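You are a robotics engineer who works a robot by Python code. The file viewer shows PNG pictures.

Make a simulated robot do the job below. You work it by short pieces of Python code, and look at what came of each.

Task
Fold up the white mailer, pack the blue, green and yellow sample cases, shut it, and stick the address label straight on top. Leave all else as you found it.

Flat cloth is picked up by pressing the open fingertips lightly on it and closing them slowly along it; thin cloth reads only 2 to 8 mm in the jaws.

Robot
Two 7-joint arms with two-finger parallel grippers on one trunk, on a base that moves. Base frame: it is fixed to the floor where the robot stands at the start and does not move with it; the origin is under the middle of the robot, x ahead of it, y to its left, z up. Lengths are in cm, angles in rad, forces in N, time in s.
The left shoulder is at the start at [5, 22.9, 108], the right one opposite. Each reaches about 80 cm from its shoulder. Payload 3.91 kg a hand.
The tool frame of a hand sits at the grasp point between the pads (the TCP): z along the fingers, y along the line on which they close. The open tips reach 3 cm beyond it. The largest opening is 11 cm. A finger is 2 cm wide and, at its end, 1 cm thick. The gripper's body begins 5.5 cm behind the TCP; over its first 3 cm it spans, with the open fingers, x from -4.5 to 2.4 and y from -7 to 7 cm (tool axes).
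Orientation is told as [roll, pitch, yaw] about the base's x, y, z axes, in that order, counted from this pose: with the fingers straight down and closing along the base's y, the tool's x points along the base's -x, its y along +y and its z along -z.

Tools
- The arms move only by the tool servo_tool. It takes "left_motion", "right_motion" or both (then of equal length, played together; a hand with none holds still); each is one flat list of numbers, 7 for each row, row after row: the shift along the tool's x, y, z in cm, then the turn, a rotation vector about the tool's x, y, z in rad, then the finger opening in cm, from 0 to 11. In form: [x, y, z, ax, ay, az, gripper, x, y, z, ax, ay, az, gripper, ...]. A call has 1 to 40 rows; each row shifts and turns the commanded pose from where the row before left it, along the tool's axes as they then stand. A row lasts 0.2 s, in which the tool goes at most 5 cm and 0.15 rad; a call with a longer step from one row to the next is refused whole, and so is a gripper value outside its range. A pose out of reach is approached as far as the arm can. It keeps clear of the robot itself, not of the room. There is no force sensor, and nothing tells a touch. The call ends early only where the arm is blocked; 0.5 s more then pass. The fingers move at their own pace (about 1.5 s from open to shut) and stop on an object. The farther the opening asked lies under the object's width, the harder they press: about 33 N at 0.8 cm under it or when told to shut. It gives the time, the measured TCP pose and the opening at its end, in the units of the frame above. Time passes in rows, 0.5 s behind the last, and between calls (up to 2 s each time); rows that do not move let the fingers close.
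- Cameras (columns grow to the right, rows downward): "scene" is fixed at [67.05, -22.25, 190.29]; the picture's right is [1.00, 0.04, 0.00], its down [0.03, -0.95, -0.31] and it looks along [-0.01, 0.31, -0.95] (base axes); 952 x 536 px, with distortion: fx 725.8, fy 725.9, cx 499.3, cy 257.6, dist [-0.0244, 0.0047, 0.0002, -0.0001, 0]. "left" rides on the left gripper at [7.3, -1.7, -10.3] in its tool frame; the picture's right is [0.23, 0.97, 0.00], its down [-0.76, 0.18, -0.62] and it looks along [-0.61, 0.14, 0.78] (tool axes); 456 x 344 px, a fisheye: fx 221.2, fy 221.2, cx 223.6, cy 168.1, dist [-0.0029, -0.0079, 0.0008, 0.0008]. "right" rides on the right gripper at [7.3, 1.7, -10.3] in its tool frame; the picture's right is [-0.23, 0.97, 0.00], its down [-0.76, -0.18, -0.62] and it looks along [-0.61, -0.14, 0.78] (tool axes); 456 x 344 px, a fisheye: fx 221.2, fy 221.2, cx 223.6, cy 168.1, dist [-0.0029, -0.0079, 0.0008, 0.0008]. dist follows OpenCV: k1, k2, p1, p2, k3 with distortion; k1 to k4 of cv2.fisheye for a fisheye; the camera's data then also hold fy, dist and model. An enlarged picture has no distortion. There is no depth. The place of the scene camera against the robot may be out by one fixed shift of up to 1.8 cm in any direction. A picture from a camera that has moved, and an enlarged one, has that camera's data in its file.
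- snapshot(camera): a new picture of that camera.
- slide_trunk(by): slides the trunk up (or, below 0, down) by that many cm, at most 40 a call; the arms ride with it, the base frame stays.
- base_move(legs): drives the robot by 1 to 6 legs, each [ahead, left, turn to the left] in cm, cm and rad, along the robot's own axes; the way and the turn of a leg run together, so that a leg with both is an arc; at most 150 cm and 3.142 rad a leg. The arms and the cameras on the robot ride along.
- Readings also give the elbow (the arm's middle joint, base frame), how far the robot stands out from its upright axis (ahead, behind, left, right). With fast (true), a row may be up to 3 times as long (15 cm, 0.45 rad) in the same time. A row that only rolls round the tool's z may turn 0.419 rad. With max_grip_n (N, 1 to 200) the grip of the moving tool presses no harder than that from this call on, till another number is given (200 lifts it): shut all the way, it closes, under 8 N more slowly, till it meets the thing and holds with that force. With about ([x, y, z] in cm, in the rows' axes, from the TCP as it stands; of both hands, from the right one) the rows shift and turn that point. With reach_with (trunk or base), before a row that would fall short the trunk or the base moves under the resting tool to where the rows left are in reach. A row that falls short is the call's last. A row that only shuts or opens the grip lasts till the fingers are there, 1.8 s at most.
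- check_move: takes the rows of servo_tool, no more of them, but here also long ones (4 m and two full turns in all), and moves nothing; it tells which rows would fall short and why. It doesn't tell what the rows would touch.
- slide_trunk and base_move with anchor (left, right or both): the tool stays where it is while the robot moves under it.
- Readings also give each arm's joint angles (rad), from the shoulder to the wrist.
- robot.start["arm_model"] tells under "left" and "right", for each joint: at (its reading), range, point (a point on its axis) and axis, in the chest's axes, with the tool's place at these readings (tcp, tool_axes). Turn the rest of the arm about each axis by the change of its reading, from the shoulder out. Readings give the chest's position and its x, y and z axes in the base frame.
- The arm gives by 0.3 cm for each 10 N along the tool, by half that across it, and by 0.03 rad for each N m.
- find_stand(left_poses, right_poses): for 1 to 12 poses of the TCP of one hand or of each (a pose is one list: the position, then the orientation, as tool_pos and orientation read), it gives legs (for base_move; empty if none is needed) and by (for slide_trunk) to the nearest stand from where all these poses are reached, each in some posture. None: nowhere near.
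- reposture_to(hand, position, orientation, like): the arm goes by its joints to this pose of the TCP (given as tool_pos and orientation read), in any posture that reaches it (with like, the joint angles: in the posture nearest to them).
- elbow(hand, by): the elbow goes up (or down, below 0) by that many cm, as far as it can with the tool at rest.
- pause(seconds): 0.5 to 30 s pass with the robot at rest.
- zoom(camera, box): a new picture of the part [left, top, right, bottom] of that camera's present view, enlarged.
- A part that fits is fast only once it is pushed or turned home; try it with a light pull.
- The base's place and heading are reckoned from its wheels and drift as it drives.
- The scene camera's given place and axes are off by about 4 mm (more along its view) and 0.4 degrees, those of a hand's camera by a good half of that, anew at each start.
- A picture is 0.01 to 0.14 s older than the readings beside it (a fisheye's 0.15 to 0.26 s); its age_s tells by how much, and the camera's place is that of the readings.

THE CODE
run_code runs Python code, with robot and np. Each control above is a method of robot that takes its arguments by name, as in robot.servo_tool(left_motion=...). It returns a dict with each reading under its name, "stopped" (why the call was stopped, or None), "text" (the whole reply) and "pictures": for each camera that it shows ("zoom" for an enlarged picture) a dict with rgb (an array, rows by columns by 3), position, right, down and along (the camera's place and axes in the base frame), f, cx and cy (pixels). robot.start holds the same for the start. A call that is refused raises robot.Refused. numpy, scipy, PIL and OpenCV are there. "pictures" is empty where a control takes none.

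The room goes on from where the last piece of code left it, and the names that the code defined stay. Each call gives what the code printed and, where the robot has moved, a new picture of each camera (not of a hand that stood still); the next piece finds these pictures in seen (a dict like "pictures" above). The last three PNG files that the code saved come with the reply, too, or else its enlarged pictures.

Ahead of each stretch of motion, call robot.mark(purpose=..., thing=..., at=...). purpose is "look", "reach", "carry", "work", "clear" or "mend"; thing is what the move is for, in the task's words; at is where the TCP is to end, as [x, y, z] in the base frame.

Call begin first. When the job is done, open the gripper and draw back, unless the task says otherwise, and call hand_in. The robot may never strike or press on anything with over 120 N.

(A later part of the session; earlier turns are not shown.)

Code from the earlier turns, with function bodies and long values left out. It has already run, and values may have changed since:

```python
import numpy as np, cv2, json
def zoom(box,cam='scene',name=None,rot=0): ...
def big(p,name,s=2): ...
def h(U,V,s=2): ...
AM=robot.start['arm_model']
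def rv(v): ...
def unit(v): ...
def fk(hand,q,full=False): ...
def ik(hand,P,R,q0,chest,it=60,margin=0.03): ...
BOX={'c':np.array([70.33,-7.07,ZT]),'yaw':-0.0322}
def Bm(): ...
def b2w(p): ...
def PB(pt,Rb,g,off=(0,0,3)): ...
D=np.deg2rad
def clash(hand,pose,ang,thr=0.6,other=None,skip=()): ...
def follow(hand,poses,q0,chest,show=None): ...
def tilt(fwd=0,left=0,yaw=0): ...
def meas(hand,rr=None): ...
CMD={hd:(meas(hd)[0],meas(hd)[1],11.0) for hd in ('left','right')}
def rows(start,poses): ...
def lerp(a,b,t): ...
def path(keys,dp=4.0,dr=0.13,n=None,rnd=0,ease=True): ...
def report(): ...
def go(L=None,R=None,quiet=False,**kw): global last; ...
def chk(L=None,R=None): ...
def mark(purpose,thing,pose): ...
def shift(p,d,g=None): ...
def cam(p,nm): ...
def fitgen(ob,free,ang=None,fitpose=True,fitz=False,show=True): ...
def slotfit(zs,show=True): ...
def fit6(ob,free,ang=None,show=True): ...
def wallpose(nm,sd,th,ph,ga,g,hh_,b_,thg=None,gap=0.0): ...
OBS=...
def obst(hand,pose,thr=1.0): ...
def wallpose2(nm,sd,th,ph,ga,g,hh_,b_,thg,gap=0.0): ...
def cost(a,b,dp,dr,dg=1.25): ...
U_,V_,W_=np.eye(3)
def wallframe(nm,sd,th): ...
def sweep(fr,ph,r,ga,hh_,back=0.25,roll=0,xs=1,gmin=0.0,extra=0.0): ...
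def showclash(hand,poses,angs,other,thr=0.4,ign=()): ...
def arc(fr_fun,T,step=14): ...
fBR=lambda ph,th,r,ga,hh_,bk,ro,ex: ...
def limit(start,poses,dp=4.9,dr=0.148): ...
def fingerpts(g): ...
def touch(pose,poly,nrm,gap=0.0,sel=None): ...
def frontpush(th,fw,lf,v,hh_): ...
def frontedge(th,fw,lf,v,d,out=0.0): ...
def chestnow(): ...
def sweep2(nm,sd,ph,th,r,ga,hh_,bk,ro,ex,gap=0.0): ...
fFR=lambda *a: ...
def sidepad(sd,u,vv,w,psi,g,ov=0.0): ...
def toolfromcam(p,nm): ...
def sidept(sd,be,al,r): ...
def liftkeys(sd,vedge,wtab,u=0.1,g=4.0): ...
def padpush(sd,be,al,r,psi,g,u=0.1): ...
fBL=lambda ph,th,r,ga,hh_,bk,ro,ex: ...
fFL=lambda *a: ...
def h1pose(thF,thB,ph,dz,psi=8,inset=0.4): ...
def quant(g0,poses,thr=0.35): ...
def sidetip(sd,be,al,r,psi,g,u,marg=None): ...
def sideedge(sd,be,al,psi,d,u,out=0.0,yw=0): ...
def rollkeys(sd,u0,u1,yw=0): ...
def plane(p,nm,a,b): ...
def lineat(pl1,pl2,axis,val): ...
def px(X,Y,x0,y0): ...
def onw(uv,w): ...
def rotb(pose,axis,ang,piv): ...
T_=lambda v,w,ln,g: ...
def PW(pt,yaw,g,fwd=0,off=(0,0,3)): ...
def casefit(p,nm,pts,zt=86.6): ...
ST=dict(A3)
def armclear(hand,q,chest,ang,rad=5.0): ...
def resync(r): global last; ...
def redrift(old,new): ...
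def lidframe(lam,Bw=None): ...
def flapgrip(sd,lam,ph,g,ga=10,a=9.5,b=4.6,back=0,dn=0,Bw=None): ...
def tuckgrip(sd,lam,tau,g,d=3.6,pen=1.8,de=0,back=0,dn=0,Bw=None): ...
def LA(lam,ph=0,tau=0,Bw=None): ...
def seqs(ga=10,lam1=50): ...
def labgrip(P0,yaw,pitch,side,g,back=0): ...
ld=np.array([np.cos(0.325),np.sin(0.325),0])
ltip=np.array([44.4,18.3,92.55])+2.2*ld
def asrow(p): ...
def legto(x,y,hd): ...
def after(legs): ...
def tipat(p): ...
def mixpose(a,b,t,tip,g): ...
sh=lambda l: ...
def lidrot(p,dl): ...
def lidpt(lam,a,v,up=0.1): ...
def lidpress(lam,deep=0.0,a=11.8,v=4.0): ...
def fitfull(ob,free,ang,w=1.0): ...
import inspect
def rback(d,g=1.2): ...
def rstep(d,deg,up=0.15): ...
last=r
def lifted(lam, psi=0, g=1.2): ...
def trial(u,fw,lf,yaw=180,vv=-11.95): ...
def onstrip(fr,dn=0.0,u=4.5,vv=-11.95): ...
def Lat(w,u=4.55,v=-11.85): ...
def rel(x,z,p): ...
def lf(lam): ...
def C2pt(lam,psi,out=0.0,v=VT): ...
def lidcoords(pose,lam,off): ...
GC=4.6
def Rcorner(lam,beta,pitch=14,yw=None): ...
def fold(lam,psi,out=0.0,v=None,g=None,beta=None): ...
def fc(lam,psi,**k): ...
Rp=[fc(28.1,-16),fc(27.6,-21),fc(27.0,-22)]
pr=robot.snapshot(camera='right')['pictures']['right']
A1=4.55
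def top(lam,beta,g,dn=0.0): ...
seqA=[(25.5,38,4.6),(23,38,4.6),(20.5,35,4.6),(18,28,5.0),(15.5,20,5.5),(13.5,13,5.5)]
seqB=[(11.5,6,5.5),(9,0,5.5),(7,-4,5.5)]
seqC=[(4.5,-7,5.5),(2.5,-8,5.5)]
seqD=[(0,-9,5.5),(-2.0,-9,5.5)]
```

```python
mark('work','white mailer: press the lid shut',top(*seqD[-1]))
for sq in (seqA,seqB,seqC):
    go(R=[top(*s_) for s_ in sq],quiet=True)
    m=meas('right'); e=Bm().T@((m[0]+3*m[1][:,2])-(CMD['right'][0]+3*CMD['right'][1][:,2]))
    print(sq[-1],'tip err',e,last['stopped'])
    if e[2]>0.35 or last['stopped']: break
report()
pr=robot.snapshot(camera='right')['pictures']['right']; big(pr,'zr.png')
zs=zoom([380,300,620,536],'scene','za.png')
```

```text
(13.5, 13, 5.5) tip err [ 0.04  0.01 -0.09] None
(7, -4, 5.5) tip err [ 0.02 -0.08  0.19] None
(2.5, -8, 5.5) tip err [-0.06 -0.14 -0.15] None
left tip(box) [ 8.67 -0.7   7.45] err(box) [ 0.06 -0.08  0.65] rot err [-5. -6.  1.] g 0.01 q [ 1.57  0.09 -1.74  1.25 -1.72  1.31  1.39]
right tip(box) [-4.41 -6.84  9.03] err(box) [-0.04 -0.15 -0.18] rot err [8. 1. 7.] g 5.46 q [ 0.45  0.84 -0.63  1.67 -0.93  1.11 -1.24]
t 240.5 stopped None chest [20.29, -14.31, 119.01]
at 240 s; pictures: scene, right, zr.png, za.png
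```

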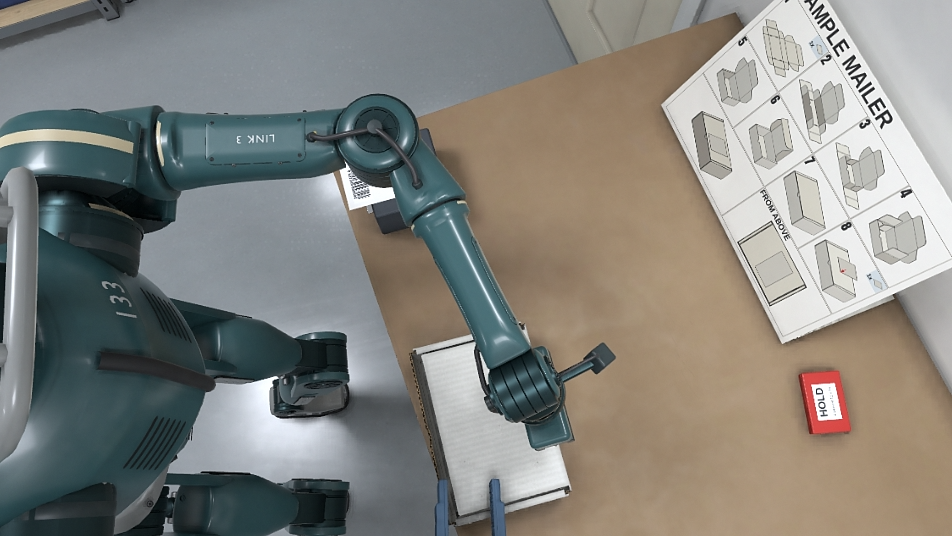

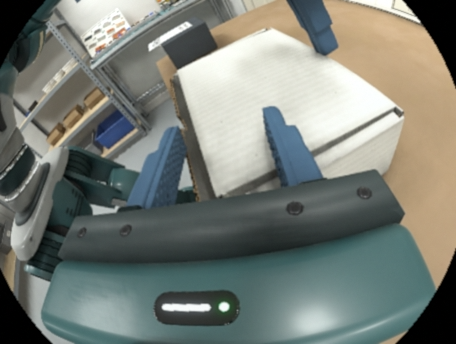

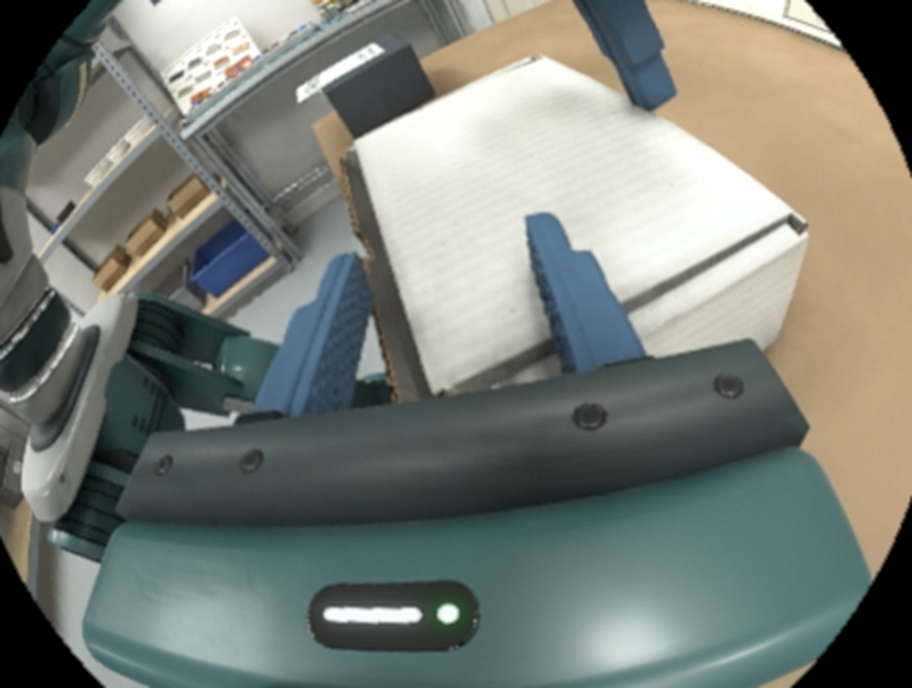

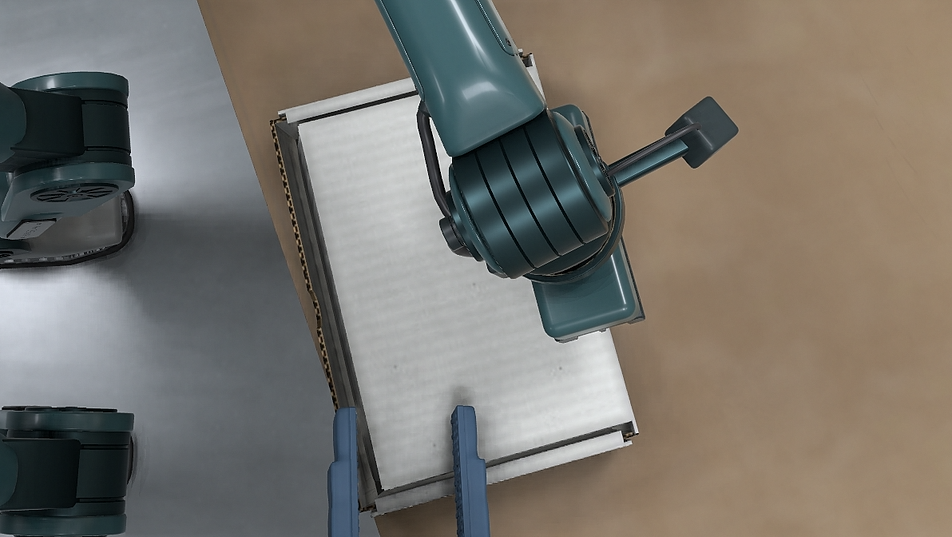

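```python
go(R=[top(0,-9,5.5),top(-2.0,-9,5.5),top(-2.8,-9,5.5)])
m=meas('right'); e=Bm().T@((m[0]+3*m[1][:,2])-(CMD['right'][0]+3*CMD['right'][1][:,2])); print(e)
pr=robot.snapshot(camera='right')['pictures']['right']; big(pr,'zr.png')
zs=zoom([380,300,620,536],'scene','za.png')
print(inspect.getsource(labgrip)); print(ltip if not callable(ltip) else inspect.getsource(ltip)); print(ld)
```

```text
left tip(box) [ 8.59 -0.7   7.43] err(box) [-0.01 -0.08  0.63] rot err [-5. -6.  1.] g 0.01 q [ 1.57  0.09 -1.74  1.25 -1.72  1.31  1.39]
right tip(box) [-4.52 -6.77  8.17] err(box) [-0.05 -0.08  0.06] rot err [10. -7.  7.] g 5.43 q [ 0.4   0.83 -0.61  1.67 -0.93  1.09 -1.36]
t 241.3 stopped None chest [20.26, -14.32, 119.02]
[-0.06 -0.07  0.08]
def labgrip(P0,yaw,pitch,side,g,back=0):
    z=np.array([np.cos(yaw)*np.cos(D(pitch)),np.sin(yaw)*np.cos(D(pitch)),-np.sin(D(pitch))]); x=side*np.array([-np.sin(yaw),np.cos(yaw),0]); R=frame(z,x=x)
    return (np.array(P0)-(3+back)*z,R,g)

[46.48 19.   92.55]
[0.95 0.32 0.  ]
at 241 s; pictures: scene, right, zr.png, za.png
```

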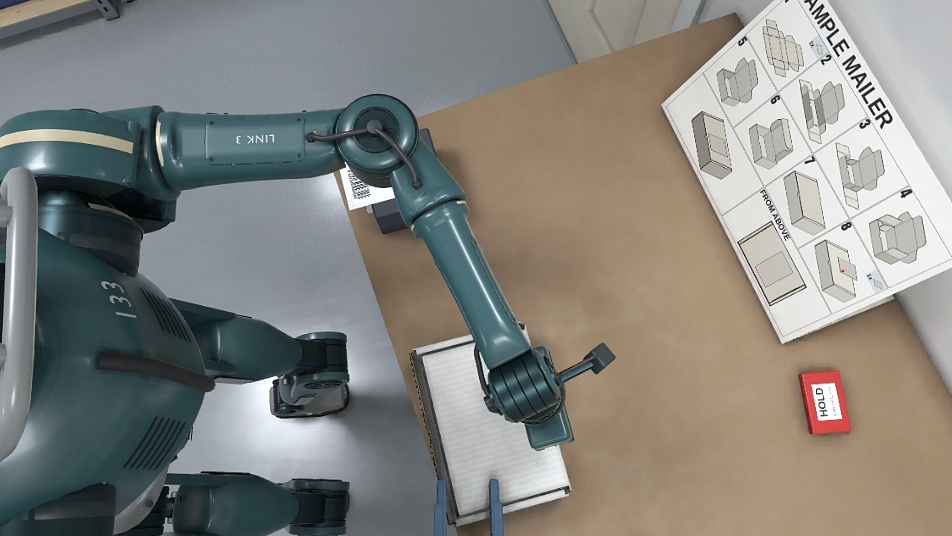

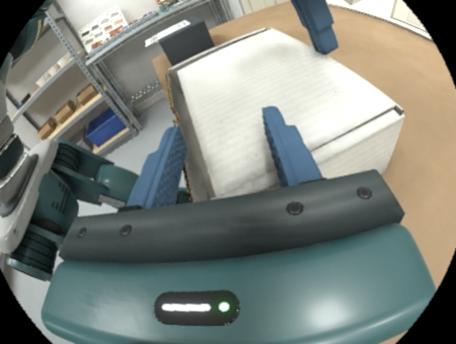

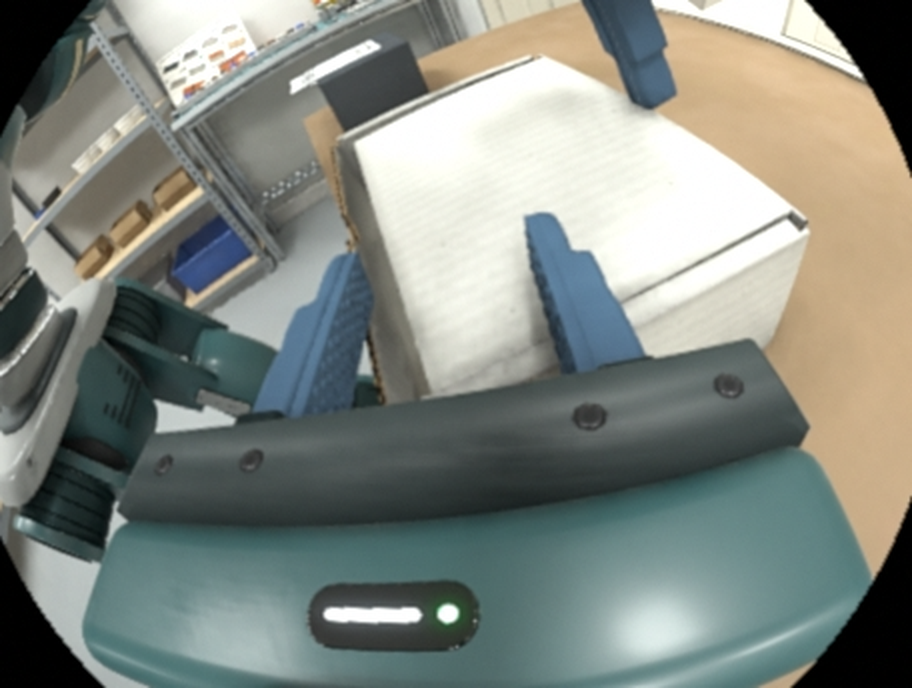

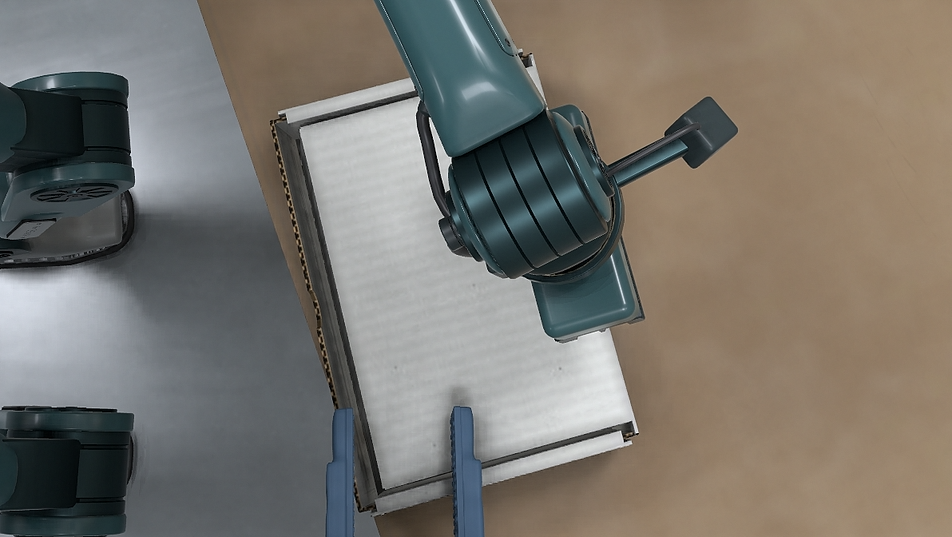

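```python
print(OBS['disp'])
lt=np.array([46.48,19.0,92.3]); lyaw=0.325
place_tip=b2w(np.array([-2.9,0,9.3]))
for side in (1,-1):
    for pit in (0,8):
        pk=labgrip(lt,lyaw,pit,side,2.0); pre=labgrip(lt,lyaw,pit,side,2.0,back=5)
        pc=labgrip(place_tip,BOX['yaw'],pit+14,side,0)
        print('side',side,'pitch',pit)
        print('  ',robot.check_move(left_motion=rows(CMD['left'],[shift(CMD['left'],[0,0,10]),(pre[0]+np.array([3,0,14]),lerp(CMD['left'],pre,0.6)[1],2),pre,pk,(pk[0]+np.array([-4,-2,5]),pk[1],0),(pc[0]+np.array([0,0,4]),pc[1],0),pc]))['text'])
        print('  ',robot.find_stand(left_poses=[asrow(pre),asrow(pk),asrow(pc)])['text'])
```

```text
(array([52.29, 20.56, 88.8 ]), np.float64(0.3258092762272104), array([5.6, 5.8, 3.8]))
side 1 pitch 0
   left hand would fall short: row 2, 3, 4, 5, 6, 7 (row 2: joint 4 at its end (1 is at the shoulder); short by 20.5 cm and 0.559 rad; another posture of the arm reaches the last pose; with reach_with the robot looks for a place from which the rows are in reach)
   legs: []
by: 0.0
side 1 pitch 8
   left hand would fall short: row 2, 3, 4, 5, 6, 7 (row 2: joint 4 at its end (1 is at the shoulder); short by 19.8 cm and 0.524 rad; another posture of the arm reaches the last pose; with reach_with the robot looks for a place from which the rows are in reach)
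   legs: []
by: 0.0
side -1 pitch 0
   left hand would fall short: row 2, 3, 4, 5, 6 (row 2: joint 4 at its end (1 is at the shoulder); short by 15.1 cm and 0.419 rad; another posture of the arm reaches the last pose; with reach_with the robot looks for a place from which the rows are in reach)
   legs: []
by: 0.0
side -1 pitch 8
   left hand would fall short: row 2, 3, 4, 5, 6 (row 2: joint 4 at its end (1 is at the shoulder); short by 14.9 cm and 0.401 rad; another posture of the arm reaches the last pose; with reach_with the robot looks for a place from which the rows are in reach)
   legs: []
by: 0.0
at 241 s; pictures: scene
```

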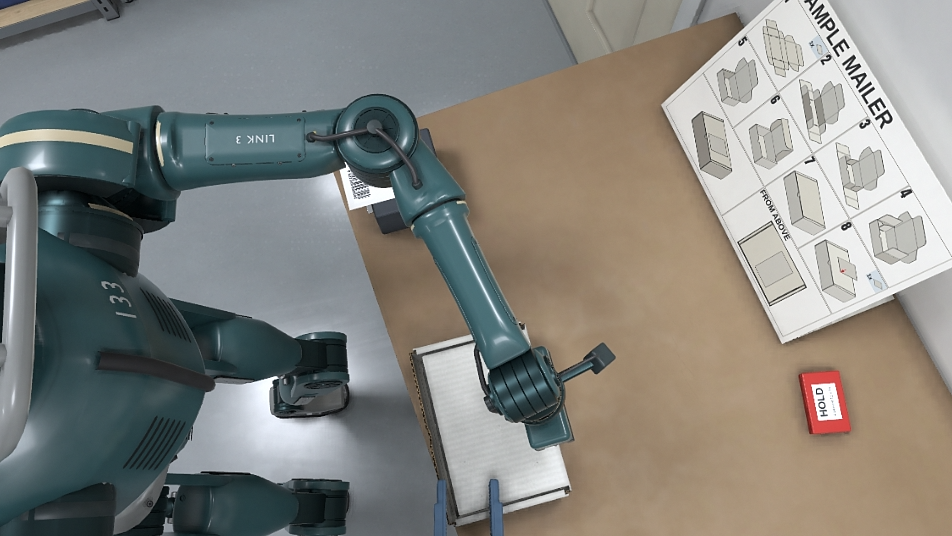

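```python
base=np.array(last['robot x, y, heading']); print(base)
def equiv(p,leg,dz=0):
    # pose relative to the robot as it stands now that equals p after the base has made the leg
    hb=base[2]; nb=base[:2]+(rv([0,0,hb])@np.array([leg[0],leg[1],0]))[:2]
    Rr=rv([0,0,-leg[2]]); P=Rr@(p[0]-np.r_[nb,0])+np.r_[base[:2],0]-np.array([0,0,dz])
    return (P,Rr@p[1],p[2])
def labpath(side,pit=0):
    pk=labgrip(lt,lyaw,pit,side,2.0); pre=labgrip(lt,lyaw,pit,side,2.0,back=4.5)
    pc=labgrip(place_tip,BOX['yaw'],pit+14,side,0); pcb=labgrip(place_tip,BOX['yaw'],pit+14,side,2,back=6)
    out=(pk[0]-ld*9+np.array([0,0,3]),pk[1],0)
    return [pre,pk,out,(pc[0]+np.array([-3,3,4]),pc[1],0),pc,pcb]
Lup=shift(CMD['left'],[-1,2,9])
for side in (1,-1):
  for leg,dz in (((-12,0,0),0),((-18,0,0),0),((-24,0,0),0),((-18,-6,0),0),((-24,-6,0),0),((-18,0,0),-8),((-18,0,0),7)):
    ks=[equiv(p,leg,dz) for p in labpath(side)]
    ps=path([Lup]+ks,dp=7,dr=0.25,ease=False)
    t=robot.check_move(left_motion=rows(CMD['left'],[Lup]+ps))['text']
    print(side,leg,dz,len(ps),t[:200])
```

```text
[ 20.48 -13.91   0.08]
1 (-12, 0, 0) 0 18 left hand would fall short: row 6, 7, 8, 9, 10, 11, 12, 13, 14, 15, 16, 17, 18, 19 (row 6: joint 5, 7 at its end (1 is at the shoulder); short by 4.7 cm and 0.244 rad; another posture of the arm reach
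1 (-18, 0, 0) 0 18 left hand would fall short: row 6, 7, 8, 9, 10, 11, 12, 13, 14, 15, 16, 17, 18, 19 (row 6: joint 5 at its end (1 is at the shoulder); short by 4.0 cm and 0.227 rad; another posture of the arm reaches 
1 (-24, 0, 0) 0 18 left hand would fall short: row 6, 7, 8, 9, 10, 11, 12, 13, 14, 15, 16, 17, 18, 19 (row 6: joint 5 at its end (1 is at the shoulder); short by 3.2 cm and 0.192 rad; another posture of the arm reaches 
1 (-18, -6, 0) 0 18 left hand would fall short: row 6, 7, 8, 9, 10, 11, 12, 13, 14, 15, 16, 17, 18, 19 (row 6: joint 5 at its end (1 is at the shoulder); short by 4.7 cm and 0.227 rad; another posture of the arm reaches 
1 (-24, -6, 0) 0 18 left hand would fall short: row 6, 7, 8, 9, 10, 11, 12, 13, 14, 15, 16, 17, 18, 19 (row 6: joint 5 at its end (1 is at the shoulder); short by 4.0 cm and 0.209 rad; another posture of the arm reaches 
1 (-18, 0, 0) -8 18 left hand would fall short: row 6, 7, 8, 9, 10, 11, 12, 13, 14, 15, 16, 17, 18, 19 (row 6: joint 5 at its end (1 is at the shoulder); short by 2.1 cm and 0.122 rad; another posture of the arm reaches 
1 (-18, 0, 0) 7 18 left hand would fall short: row 5, 6, 7, 8, 9, 10, 11, 12, 13, 14, 15, 16, 17, 18, 19 (row 5: joint 5 at its end (1 is at the shoulder); short by 1.0 cm and 0.052 rad; the last pose is in reach with t
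-1 (-12, 0, 0) 0 18 left hand would fall short: row 8, 9, 10, 11, 12, 13, 14 (row 8: joint 3, 6 at its end (1 is at the shoulder); short by 4.8 cm and 0.244 rad; another posture of the arm reaches the last pose; with rea
-1 (-18, 0, 0) 0 18 left hand would fall short: row 8, 9, 10, 11, 12, 13, 14 (row 8: joint 3, 5 at its end (1 is at the shoulder); short by 3.2 cm and 0.175 rad; another posture of the arm reaches the last pose; with rea
-1 (-24, 0, 0) 0 18 left hand would fall short: row 8, 9, 10, 11, 12, 13, 14 (row 8: joint 3, 5 at its end (1 is at the shoulder); short by 2.8 cm and 0.157 rad; another posture of the arm reaches the last pose; with rea
-1 (-18, -6, 0) 0 18 left hand would fall short: row 7, 8, 9, 10, 11, 12, 13, 14, 15 (row 7: joint 3, 5 at its end (1 is at the shoulder); short by 0.9 cm and 0.035 rad; another posture of the arm reaches the last pose; w
-1 (-24, -6, 0) 0 18 left hand would fall short: row 7, 8, 9, 10, 11, 12, 13, 14, 15 (row 7: joint 3, 5 at its end (1 is at the shoulder); short by 0.4 cm and 0.017 rad; another posture of the arm reaches the last pose; w
-1 (-18, 0, 0) -8 18 left hand would fall short: row 8, 9, 10, 11, 12, 13 (row 8: joint 3, 5 at its end (1 is at the shoulder); short by 1.9 cm and 0.105 rad; another posture of the arm reaches the last pose; with reach_w
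-1 (-18, 0, 0) 7 18 left hand would fall short: row 8, 9, 10, 11, 12, 13, 14, 18, 19 (row 8: joint 3, 5 at its end (1 is at the shoulder); short by 4.4 cm and 0.227 rad; the last pose is in reach with the trunk moved by
at 241 s; pictures: scene
```

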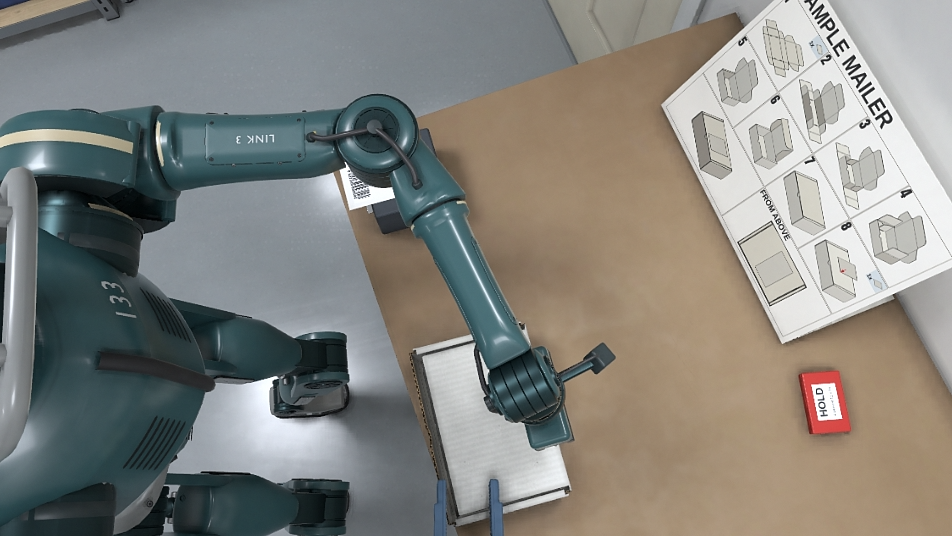

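```python
print(AM['left']['range'])
ch0=chestnow(); print(ch0)
qL=np.array(last['left_joint angles']); qR=np.array(last['right_joint angles'])
p,r,ax,pt=fk('left',qL,True); print((pt@rv([0,0,ch0[1]]).T+ch0[0]).round(1))
lo,hi=np.array(AM['left']['range']).T
def chest_after(leg,dz=0):
    off=rv([0,0,-base[2]])@(ch0[0]-np.r_[base[:2],0])
    nb=np.r_[base[:2],0]+rv([0,0,base[2]])@np.array([leg[0],leg[1],0])
    return (nb+rv([0,0,base[2]+leg[2]])@off+np.array([0,0,dz]),ch0[1]+leg[2])
rng=np.random.default_rng(0)
def sols(hand,p,ch,n=40):
    lo,hi=np.array(AM[hand]['range']).T; out=[]
    for i in range(n):
        q,e,pt=ik(hand,p[0],p[1],lo+(hi-lo)*rng.random(7),ch,it=80)
        if e<3e-3: out.append(q)
    return out
for side in (1,-1):
    for leg,dz in (((-18,0,0),0),((-18,0,0),-10)):
        ch=chest_after(leg,dz); ks=labpath(side); ps=path(ks,dp=4,dr=0.15,ease=False)
        res=[]
        for q in sols('left',ks[0],ch,24):
            Q=follow('left',ps,q,ch); mg=np.minimum(Q[:,:7]-lo,hi-Q[:,:7]).min()
            if Q[:,7].max()<5e-3: res.append((np.abs(q-qL).max(),mg,q,Q[-1,:7]))
        res.sort(key=lambda x:x[0]); print(side,leg,dz,len(res))
        for x in res[:4]: print('   %.2f mg %.2f'%x[:2],x[2],x[3])
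```

```text
[[-1.15192, 2.96706], [-0.40143, 2.56563], [-2.56563, 2.56563], [0.03491, 2.51327], [-2.86234, 2.86234], [-2.00713, 2.00713], [-3.00197, 3.00197]]
(array([ 20.26, -14.32, 119.02]), 0.08721046990205808)
[[ 23.8   2.5 119. ]
 [ 23.2   8.9 119. ]
 [ 32.4  10.6 119. ]
 [ 54.1  12.5 118.6]
 [ 60.4   5.1 117.1]
 [ 70.1 -12.5 113.9]
 [ 71.3 -12.5 108.5]]
1 (-18, 0, 0) 0 4
   2.44 mg 0.14 [-0.51 -0.12  0.13  2.2  -0.56 -0.12 -1.05] [ 0.53 -0.16 -1.03  1.49 -0.86 -1.42 -0.38]
   2.78 mg 0.11 [-0.51 -0.16  0.15  2.2  -0.25 -0.1  -1.39] [ 0.53 -0.16 -1.03  1.49 -0.86 -1.42 -0.38]
   3.20 mg 0.14 [ 1.33  0.9  -2.5   2.2  -0.71 -1.89  0.74] [ 0.65 -0.1  -1.16  1.49 -0.73 -1.52 -0.28]
   3.63 mg 0.11 [-0.52  0.26 -0.08  2.2   1.91  0.46  2.97] [ 0.36 -0.29 -0.84  1.49  2.08  1.24  2.64]
1 (-18, 0, 0) -10 0
-1 (-18, 0, 0) 0 4
   2.09 mg 0.14 [-0.52  0.26 -0.08  2.2  -1.23 -0.46  2.97] [ 0.4  -0.26 -0.88  1.49 -1.02 -1.28  2.66]
   3.77 mg 0.14 [-0.    1.04 -0.94  2.2   2.05  1.3   0.28] [ 0.46 -0.21 -0.94  1.49  2.19  1.35 -0.43]
   3.80 mg 0.09 [ 1.33  0.9  -2.5   2.2  -0.71 -1.89 -2.41] [ 1.51 -0.16 -2.1   1.49  0.34 -1.7  -2.56]
   3.82 mg 0.14 [-0.52  0.    0.06  2.2   2.1   0.22 -0.5 ] [ 0.45 -0.22 -0.94  1.49  2.19  1.34 -0.44]
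-1 (-18, 0, 0) -10 0
at 241 s; pictures: none, as the robot has not moved
```

```python
def labpose(tip,yaw,dl,pitch,g,back=0.0,side=1):
    """grip turned by dl (deg) against the label's long axis; pitch about the label's short axis"""
    p=labgrip(tip,yaw+D(dl),0,side,g,back); ax=np.array([-np.sin(yaw),np.cos(yaw),0]); Rr=rv(ax*D(pitch)); tip=np.array(tip)
    return (tip+Rr@(p[0]-tip),Rr@p[1],g)
def labpath2(dl,side=1):
    pk=labpose(lt,lyaw,dl,0,2.0,side=side); pre=labpose(lt,lyaw,dl,0,2.0,4.0,side=side)
    pc=labpose(place_tip,BOX['yaw'],dl,14,0,side=side); pcb=labpose(place_tip,BOX['yaw'],dl,14,2,6,side=side)
    out=(pk[0]-ld*5+np.array([0,0,4]),pk[1],0)
    return [pre,pk,out,(pc[0]+np.array([-2,3,4]),pc[1],0),pc,pcb]
Rpress=[PB([4.0,0,7.5],tilt(25,-25,180),0),PB([-4.5,0,7.2],tilt(25,-25,180),0)]
seeds=[np.array(s) for s in ([0.3,0.7,-1.0,2.1,-1.0,-0.9,-0.3],[0.0,0.8,-0.5,2.0,-1.2,-0.6,-0.2],[0.8,0.9,-1.6,2.1,-0.8,-1.3,0.2],[-0.4,0.4,0.0,2.0,-1.0,-0.4,-0.5])]
res=[]
for dl in (0,-15,-30):
  for leg in ((0,0,0),(-10,0,0),(-18,0,0),(-25,0,0),(-10,-8,0),(-18,-8,0),(-25,-8,0)):
    for dz in (0,):
        ch=chest_after(leg,dz); ks=labpath2(dl); ps=path(ks,dp=5,dr=0.2,ease=False); best=None
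        for s in seeds:
            q,e,_=ik('left',ks[0][0],ks[0][1],s,ch,it=80)
            if e>3e-3: continue
            Q=follow('left',ps,q,ch); mg=np.minimum(Q[:,:7]-lo,hi-Q[:,:7]).min()
            if Q[:,7].max()<5e-3:
                sc=mg+0.3*min(0.6,np.abs(Q[:,5]).min())
                if best is None or sc>best[0]: best=(sc,mg,np.abs(Q[:,5]).min(),q,Q[-2,:7])
        print(dl,leg,None if best is None else ('mg %.2f q6min %.2f'%best[1:3],best[3],best[4]))
```

```text
0 (0, 0, 0) None
0 (-10, 0, 0) ('mg 0.05 q6min 1.44', array([ 0.39,  1.19, -1.65,  2.31, -1.17, -1.68,  0.44]), array([ 0.42, -0.12, -1.08,  1.64, -0.94, -1.48, -0.4 ]))
0 (-18, 0, 0) ('mg 0.19 q6min 1.40', array([ 0.56,  1.12, -1.57,  2.19, -0.97, -1.53,  0.42]), array([ 0.72, -0.09, -1.16,  1.39, -0.67, -1.44, -0.22]))
0 (-25, 0, 0) ('mg 0.27 q6min 1.25', array([ 0.68,  1.04, -1.52,  2.02, -0.84, -1.39,  0.42]), array([ 0.95, -0.13, -1.27,  1.08, -0.47, -1.31, -0.07]))
0 (-10, -8, 0) ('mg 0.06 q6min 1.45', array([ 0.44,  1.43, -1.7 ,  2.25, -1.17, -1.55,  0.71]), array([ 0.46,  0.15, -1.1 ,  1.88, -0.79, -1.52, -0.38]))
0 (-18, -8, 0) ('mg 0.22 q6min 1.28', array([ 0.59,  1.34, -1.6 ,  2.13, -0.99, -1.38,  0.66]), array([ 0.76,  0.18, -1.22,  1.63, -0.53, -1.47, -0.18]))
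0 (-25, -8, 0) ('mg 0.40 q6min 1.15', array([ 0.7 ,  1.23, -1.54,  1.97, -0.88, -1.24,  0.62]), array([ 0.94,  0.14, -1.3 ,  1.35, -0.39, -1.33, -0.07]))
-15 (0, 0, 0) None
-15 (-10, 0, 0) ('mg 0.04 q6min 1.30', array([ 0.46,  1.4 , -1.75,  2.28, -1.35, -1.39,  0.69]), array([ 0.59,  0.16, -1.25,  1.84, -0.64, -1.38, -0.27]))
-15 (-18, 0, 0) ('mg 0.20 q6min 1.14', array([ 0.61,  1.32, -1.65,  2.16, -1.16, -1.22,  0.67]), array([ 0.83,  0.16, -1.32,  1.6 , -0.45, -1.27, -0.11]))
-15 (-25, 0, 0) ('mg 0.37 q6min 1.00', array([ 0.72,  1.21, -1.59,  2.  , -1.04, -1.08,  0.66]), array([ 0.98,  0.1 , -1.37,  1.32, -0.35, -1.1 , -0.03]))
-15 (-10, -8, 0) ('mg 0.07 q6min 1.21', array([ 0.49,  1.59, -1.77,  2.15, -1.43, -1.31,  0.99]), array([ 0.66,  0.45, -1.31,  2.03, -0.53, -1.38, -0.16]))
-15 (-18, -8, 0) ('mg 0.26 q6min 1.03', array([ 0.63,  1.48, -1.66,  2.04, -1.28, -1.11,  0.96]), array([ 0.86,  0.42, -1.35,  1.78, -0.38, -1.23, -0.06]))
-15 (-25, -8, 0) ('mg 0.44 q6min 0.88', array([ 0.73,  1.36, -1.59,  1.89, -1.18, -0.96,  0.93]), array([ 0.99,  0.35, -1.38,  1.51, -0.3 , -1.05, -0.  ]))
-30 (0, 0, 0) None
-30 (-10, 0, 0) ('mg 0.08 q6min 1.01', array([ 0.53,  1.55, -1.78,  2.17, -1.63, -1.15,  1.02]), array([ 0.74,  0.4 , -1.38,  1.95, -0.48, -1.13, -0.11]))
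-30 (-18, 0, 0) ('mg 0.26 q6min 0.86', array([ 0.67,  1.45, -1.68,  2.05, -1.49, -0.96,  1.03]), array([ 0.91,  0.36, -1.41,  1.69, -0.37, -0.96, -0.01]))
-30 (-25, 0, 0) ('mg 0.45 q6min 0.73', array([ 0.76,  1.32, -1.6 ,  1.89, -1.42, -0.81,  1.06]), array([ 1.03,  0.28, -1.44,  1.41, -0.31, -0.78,  0.06]))
-30 (-10, -8, 0) ('mg 0.14 q6min 0.86', array([ 0.56,  1.66, -1.78,  1.99, -1.77, -1.16,  1.33]), array([ 0.75,  0.67, -1.38,  2.09, -0.46, -1.03, -0.02]))
-30 (-18, -8, 0) ('mg 0.34 q6min 0.71', array([ 0.68,  1.55, -1.68,  1.87, -1.69, -0.95,  1.37]), array([ 0.92,  0.6 , -1.42,  1.82, -0.36, -0.86,  0.06]))
-30 (-25, -8, 0) ('mg 0.55 q6min 0.59', array([ 0.77,  1.42, -1.61,  1.72, -1.67, -0.8 ,  1.42]), array([ 1.05,  0.51, -1.47,  1.54, -0.32, -0.7 ,  0.12]))
at 241 s; pictures: none, as the robot has not moved
```

```python
Rc=CMD['right']; Lc=CMD['left']
Rup=shift(Rc,[-0.3,-1.5,4.5])
Lup=shift(Lc,[-3.0,4.0,11.0])
Rp=[shift(Rc,[0,0,0.7]),shift(Rc,[0,-0.2,2.0]),shift(Rc,[-0.2,-0.9,3.5]),Rup]
Ln=shift(Lc,[-0.5,0,0])
Lp=[Lc,shift(Lc,[-0.2,0,0]),Ln,shift(Ln,[0,0,1.0])]+path([shift(Ln,[0,0,1.0]),shift(Ln,[-0.3,0.3,4]),Lup],dp=3.6,rnd=1)
chk(L=Lp,R=Rp)
mark('clear','white mailer',Lup)
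go(L=Lp,R=Rp)
pr=robot.snapshot(camera='right')['pictures']['right']; big(pr,'zr.png')
pl=robot.snapshot(camera='left')['pictures']['left']; big(pl,'zl.png')
zs=zoom([380,300,620,536],'scene','za.png')
```

```text
left 9 every row is in reach
right 4 every row is in reach
left tip(box) [ 5.75  3.38 17.82] err(box) [ 0.16 -0.02  0.02] rot err [-3.  0. -1.] g 0.01 q [ 1.75  0.25 -1.63  1.52 -1.6   1.49  1.46]
right tip(box) [-4.8  -8.28 12.42] err(box) [-0.02 -0.09 -0.16] rot err [-0.  3.  7.] g 5.48 q [ 0.44  0.9  -0.56  1.74 -0.89  1.11 -1.26]
t 244.1 stopped None chest [20.33, -14.31, 118.89]
at 244 s; pictures: scene, right, left, zr.png, zl.png, za.png
```

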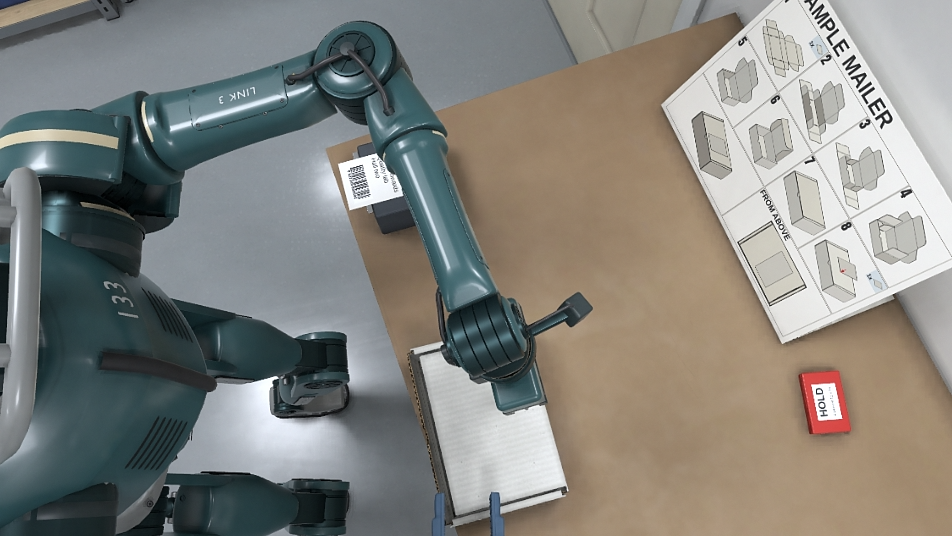

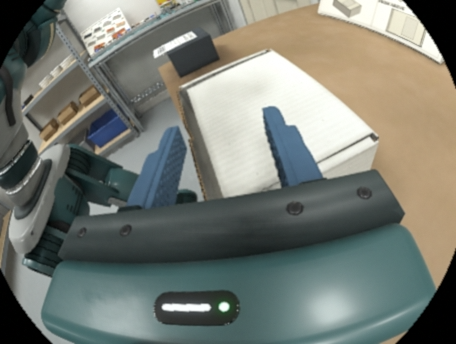

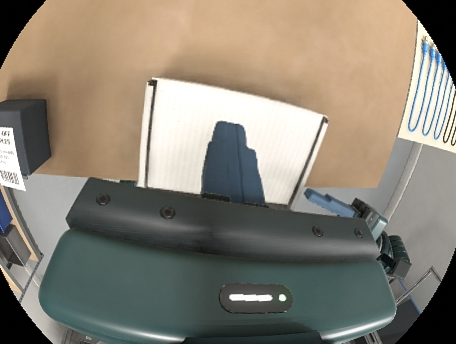

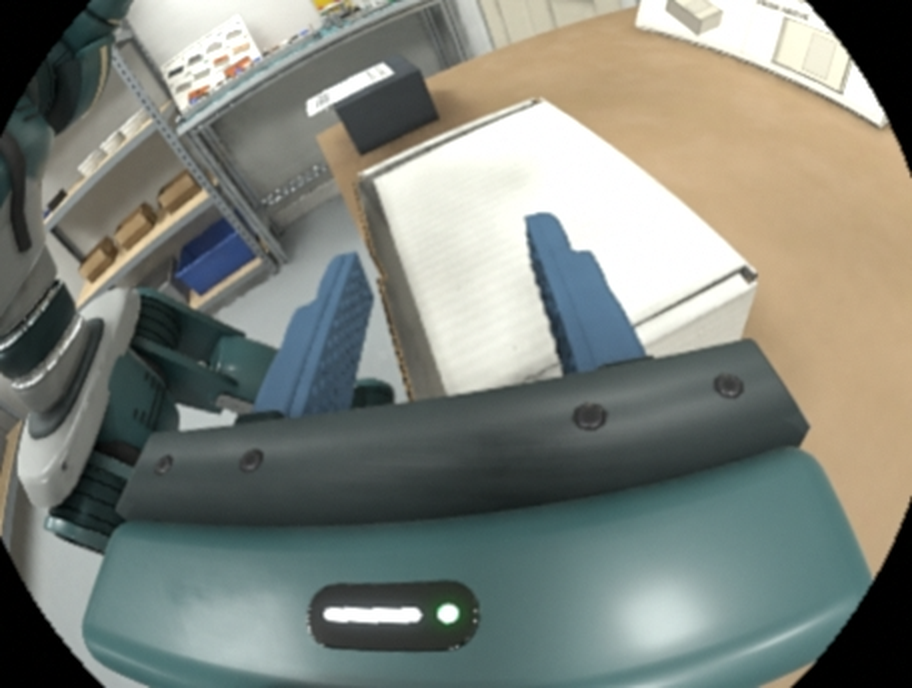

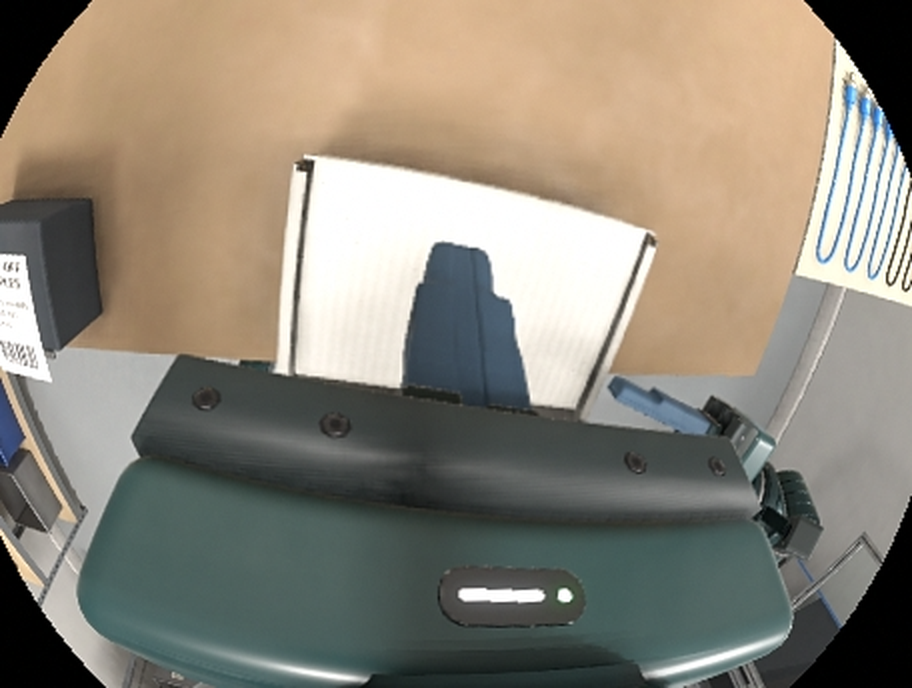

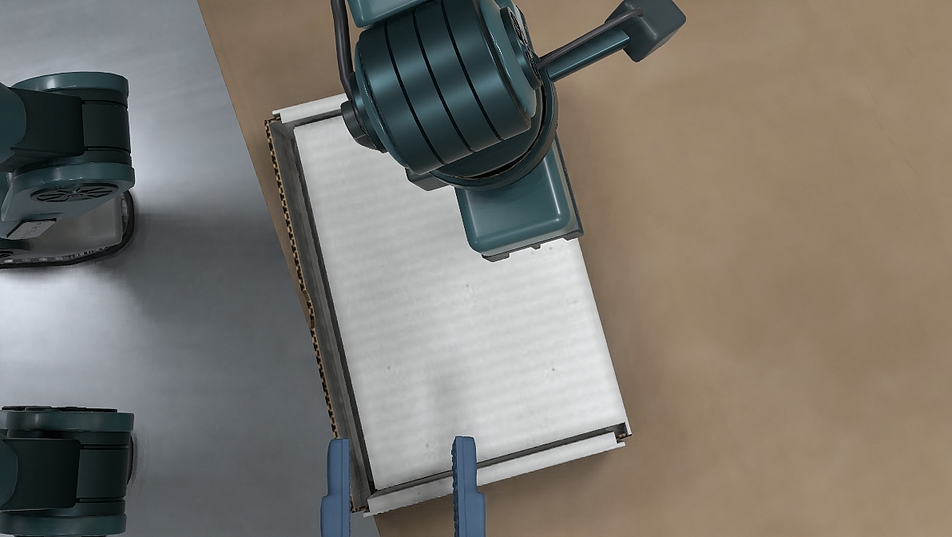

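```python
obR=[('right',pr,h(*uv),sp) for uv,sp in [((373,180),('lid',2)),((757,272),('B',3)),((541,99),('B',2)),((757,283),('oR',2))]]
obS=[('scene',zs,uv,sp) for uv,sp in [((375,490),('lid',3)),((293,126),('lid',2)),((631,435),('B',3)),((624,445),('oR',2)),((366,517),('oR',3)),((352,512),('F',3)),((265,121),('F',2)),((273,111),('oL',3))]]
obL=[('left',pl,h(*uv),sp) for uv,sp in [((305,156),('B',2)),((655,233),('B',3)),((294,165),('oL',2)),((658,240),('oR',2)),((579,408),('lid',3))]]
ang=LA(-1,90,85)
c,yaw,a=fitgen(obR+obS+obL,['lid','B','F'],ang); print('lam',180-a['lid']-a['B'])
BOX['c']=c; BOX['yaw']=yaw; ST['B']=a['B']; ST['F']=a['F']; LAM=180-a['lid']-a['B']
base=np.array(last['robot x, y, heading']); ch0=chestnow()
qL=np.array(last['left_joint angles']); qR=np.array(last['right_joint angles'])
print(Bm().T@tilt(0,0,-90)[:, 0], tilt(0,0,-90), tilt(0,0,90))
for leg in ((-19,-4,0),(-17,-6,0)):
  for fw,lf_ in ((0,0),(10,-10),(20,-15),(30,-20)):
    Rb=tilt(fw,lf_,-90)
    ks=[equiv(PB(p,Rb,0),leg) for p in ([4,-6,16],[4.5,0,7.3],[-4.5,0,7.1])]
    print(leg,fw,lf_,robot.check_move(right_motion=rows(CMD['right'],path([CMD['right']]+ks,dp=7,dr=0.25,ease=False)))['text'][:170])
```

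```text
c [ 65.97 -14.12  85.1 ] yaw 0.2902 {'lid': 95.0, 'B': 86.3, 'F': 85.2} res [0.23 0.18 0.06 0.2  0.07 0.09 0.17 0.26 0.27 0.07 0.11 0.16 0.19 0.27 0.15 0.21 0.12]
lam -1.2999999999999972
[0.29 0.96 0.  ] [[-0.  1.  0.]
 [ 1.  0.  0.]
 [ 0.  0. -1.]] [[-0. -1.  0.]
 [-1.  0.  0.]
 [ 0.  0. -1.]]
(-19, -4, 0) 0 0 right hand would fall short: row 5, 6, 7, 8, 9 (row 5: joint 4 at its end (1 is at the shoulder); short by 0.9 cm and 0.035 rad; the last pose is in reach with the trunk 
(-19, -4, 0) 10 -10 right hand would fall short: row 5, 6, 7 (row 5: the arm is stretched; short by 1.9 cm and 0.07 rad; another posture of the arm reaches the last pose; with reach_with the
(-19, -4, 0) 20 -15 right hand would fall short: row 8 (row 8: the arm would meet the other arm; short by 0.5 cm and 0.0 rad; the last pose is in reach with the trunk moved by 5.0 cm; with r
(-19, -4, 0) 30 -20 every row is in reach
(-17, -6, 0) 0 0 right hand would fall short: row 6, 7, 8, 9 (row 6: the arm is stretched; short by 4.3 cm and 0.192 rad; the last pose is in reach with the trunk moved by -15.0 cm; with 
(-17, -6, 0) 10 -10 right hand would fall short: row 5, 6, 7, 8 (row 5: the arm is stretched; short by 0.4 cm and 0.017 rad; the last pose is in reach with the trunk moved by 5.0 cm; with re
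(-17, -6, 0) 20 -15 right hand would fall short: row 8 (row 8: the arm would meet the other arm; short by 5.4 cm and 0.0 rad; the last pose is in reach with the trunk moved by 5.0 cm; with r
(-17, -6, 0) 30 -20 right hand would fall short: row 8 (row 8: the arm would meet the other arm; short by 6.1 cm and 0.0 rad; the last pose is in reach with the trunk moved by 5.0 cm; with r
at 244 s; pictures: scene
```

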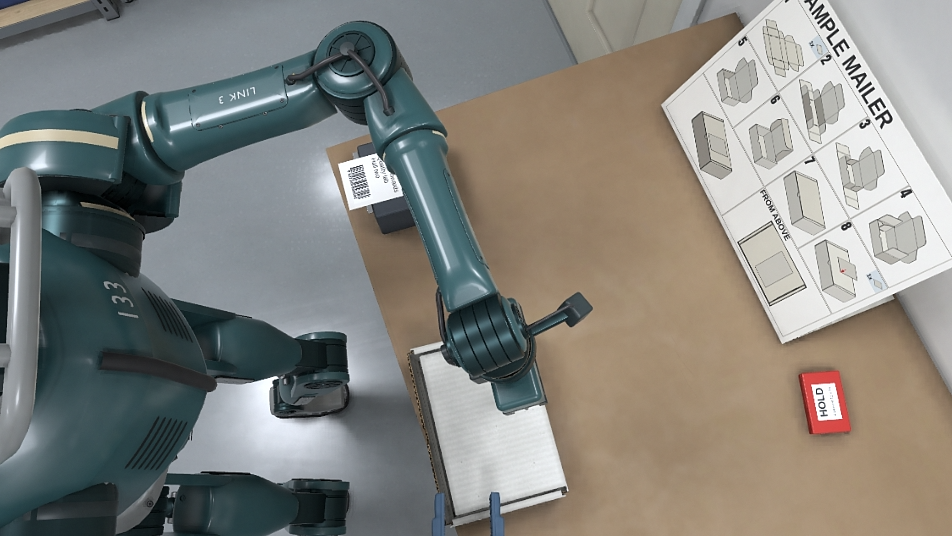

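```python
leg=(-19,-4,0); ch=chest_after(leg)
OBS['label']=(np.array([49.7,20.3,92.2]),0.325,np.array([5.9,4.0,0.5]))
def jointpath(hand,q0,q1,ch,n=20):
    out=[]
    for t in np.linspace(0,1,n+1):
        q=q0+(q1-q0)*t; P,R,ax,pt=fk(hand,q,True); Rc=rv([0,0,ch[1]]); out.append(((Rc@P+ch[0],Rc@R,0),pt@Rc.T+ch[0]))
    return out
pre=labpose(lt,lyaw,0,0,2.4,5.0)
for s in ([0.6,1.2,-1.58,2.15,-0.97,-1.45,0.5],[1.0,1.1,-1.9,2.15,-0.8,-1.6,0.6],[0.2,1.1,-1.2,2.15,-1.2,-1.3,0.3]):
    q1,e,_=ik('left',pre[0],pre[1],np.array(s),ch,it=80); print('q1',q1,e)
    jp=jointpath('left',qL,q1,ch,12); a_,b_=jp[0][0][0],jp[-1][0][0]
    for p,pt in jp:
        d=p[0]-a_; u_=unit(b_-a_); off=np.linalg.norm(d-u_*np.clip(d@u_,0,np.linalg.norm(b_-a_)))
        print('  ',p[0].round(0),'z',p[1][:,2].round(2),'off %.0f'%off,'elb',pt[3].round(0),obst('left',p,3.0),clash('left',p,LA(-1,90,85),thr=3))
```

```text
q1 [ 0.55  1.23 -1.55  2.17 -0.98 -1.45  0.52] 2.547061283527122e-05
   [ 52. -15. 106.] z [ 0.21  0.01 -0.98] off 0 elb [ 34.  12. 124.] [] []
   [ 51. -17. 102.] z [ 0.16 -0.25 -0.95] off 4 elb [ 34.  14. 121.] [] []
   [ 50. -19. 100.] z [ 0.14 -0.48 -0.87] off 7 elb [ 33.  17. 118.] [] []
   [ 50. -20.  99.] z [ 0.15 -0.67 -0.72] off 9 elb [ 31.  19. 115.] [] []
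   [ 49. -20.  98.] z [ 0.21 -0.8  -0.55] off 9 elb [ 30.  21. 113.] [] []
   [ 49. -19.  98.] z [ 0.32 -0.87 -0.38] off 9 elb [ 27.  23. 111.] [] []
   [ 50. -16.  98.] z [ 0.47 -0.86 -0.22] off 8 elb [ 25.  25. 109.] [] []
   [ 50. -12.  97.] z [ 0.63 -0.77 -0.09] off 7 elb [ 22.  26. 108.] [] []
   [50. -8. 97.] z [ 0.78 -0.62 -0.01] off 6 elb [ 19.  28. 107.] [] []
   [49. -2. 95.] z [ 0.91 -0.42  0.03] off 5 elb [ 16.  29. 106.] [] []
   [47.  4. 94.] z [ 0.98 -0.18  0.03] off 4 elb [ 14.  31. 107.] [] []
   [43. 10. 93.] z [1.   0.07 0.01] off 3 elb [ 11.  32. 107.] [] []
   [39. 16. 92.] z [ 0.95  0.32 -0.  ] off 0 elb [  9.  32. 109.] [('tip+', 'label', 2.57), ('tip-', 'label', 2.57)] []
q1 [ 0.84  1.22 -1.88  2.17 -0.93 -1.53  0.58] 7.518059973311757e-05
   [ 52. -15. 106.] z [ 0.21  0.01 -0.98] off 0 elb [ 34.  12. 124.] [] []
   [ 51. -17. 102.] z [ 0.18 -0.23 -0.96] off 4 elb [ 34.  14. 122.] [] []
   [ 51. -18. 100.] z [ 0.16 -0.45 -0.88] off 7 elb [ 33.  17. 119.] [] []
   [ 50. -19.  98.] z [ 0.17 -0.63 -0.75] off 8 elb [ 32.  19. 117.] [] []
   [ 50. -19.  98.] z [ 0.22 -0.77 -0.6 ] off 9 elb [ 30.  21. 115.] [] []
   [ 50. -18.  98.] z [ 0.32 -0.84 -0.43] off 9 elb [ 28.  23. 113.] [] []
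   [ 50. -16.  97.] z [ 0.46 -0.85 -0.27] off 8 elb [ 26.  25. 112.] [] []
   [ 50. -12.  97.] z [ 0.61 -0.78 -0.14] off 7 elb [ 24.  26. 111.] [] []
   [50. -8. 96.] z [ 0.77 -0.64 -0.05] off 6 elb [ 21.  28. 110.] [] []
   [49. -2. 95.] z [ 0.9  -0.44 -0.  ] off 5 elb [ 19.  29. 109.] [] []
   [47.  4. 94.] z [ 0.98 -0.2   0.01] off 5 elb [ 16.  31. 109.] [] []
   [44. 10. 93.] z [1.   0.06 0.01] off 3 elb [ 14.  32. 109.] [('tip+', 'disp', 2.99), ('tip-', 'disp', 2.99)] []
   [39. 16. 92.] z [ 0.95  0.32 -0.  ] off 0 elb [ 11.  32. 110.] [('tip+', 'label', 2.57), ('tip-', 'label', 2.57)] []
q1 [ 0.17  1.2  -1.12  2.17 -1.03 -1.33  0.45] 1.8827570008027576e-05
   [ 52. -15. 106.] z [ 0.21  0.01 -0.98] off 0 elb [ 34.  12. 124.] [] []
   [ 51. -18. 102.] z [ 0.15 -0.27 -0.95] off 5 elb [ 34.  14. 120.] [] []
   [ 50. -20. 100.] z [ 0.11 -0.52 -0.84] off 8 elb [ 33.  16. 116.] [] []
   [ 49. -21.  99.] z [ 0.13 -0.72 -0.68] off 9 elb [ 31.  19. 113.] [] []
   [ 49. -21.  99.] z [ 0.2  -0.85 -0.49] off 9 elb [ 29.  21. 110.] [] []
   [ 49. -19.  99.] z [ 0.32 -0.89 -0.31] off 9 elb [ 26.  22. 107.] [] []
   [ 50. -16.  99.] z [ 0.48 -0.86 -0.15] off 7 elb [ 23.  24. 105.] [] []
   [ 50. -12.  98.] z [ 0.65 -0.76 -0.03] off 6 elb [ 20.  26. 104.] [] []
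   [50. -7. 97.] z [ 0.8  -0.59  0.03] off 5 elb [ 17.  27. 103.] [] []
   [49. -1. 95.] z [ 0.92 -0.38  0.05] off 5 elb [ 13.  29. 103.] [] []
   [46.  5. 94.] z [ 0.99 -0.15  0.04] off 4 elb [ 10.  30. 104.] [] []
   [43. 11. 93.] z [1.   0.09 0.02] off 3 elb [  7.  31. 105.] [('tip+', 'label', 2.62), ('tip-', 'label', 2.62)] []
   [39. 16. 92.] z [ 0.95  0.32 -0.  ] off 0 elb [  5.  32. 106.] [('tip+', 'label', 2.57), ('tip-', 'label', 2.57)] []
at 244 s; pictures: none, as the robot has not moved
```

```python
BOX0=dict(c=BOX['c'].copy(),yaw=BOX['yaw'])
robot.mark(purpose='reach',thing='address label',at=[round(float(x),1) for x in pre[0]])
r=robot.base_move(legs=[[-19,-4,0]]); resync(r); report()
pr=robot.snapshot(camera='right')['pictures']['right']; big(pr,'zr.png')
pl=robot.snapshot(camera='left')['pictures']['left']; big(pl,'zl.png')
zs=zoom([380,300,620,536],'scene','za.png')
```

```text
base [1.82, -20.21, 0.088] stopped None t 246.1
left tip(box) [-13.02   3.21  17.64] err(box) [0. 0. 0.] rot err [0. 0. 0.] g 0.01 q [ 1.75  0.25 -1.63  1.52 -1.6   1.49  1.46]
right tip(box) [-23.51  -8.53  12.51] err(box) [0. 0. 0.] rot err [0. 0. 0.] g 5.48 q [ 0.44  0.91 -0.56  1.74 -0.89  1.11 -1.26]
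t 246.1 stopped None chest [1.94, -19.9, 119.01]
at 246 s; pictures: scene, right, left, zr.png, zl.png, za.png
```

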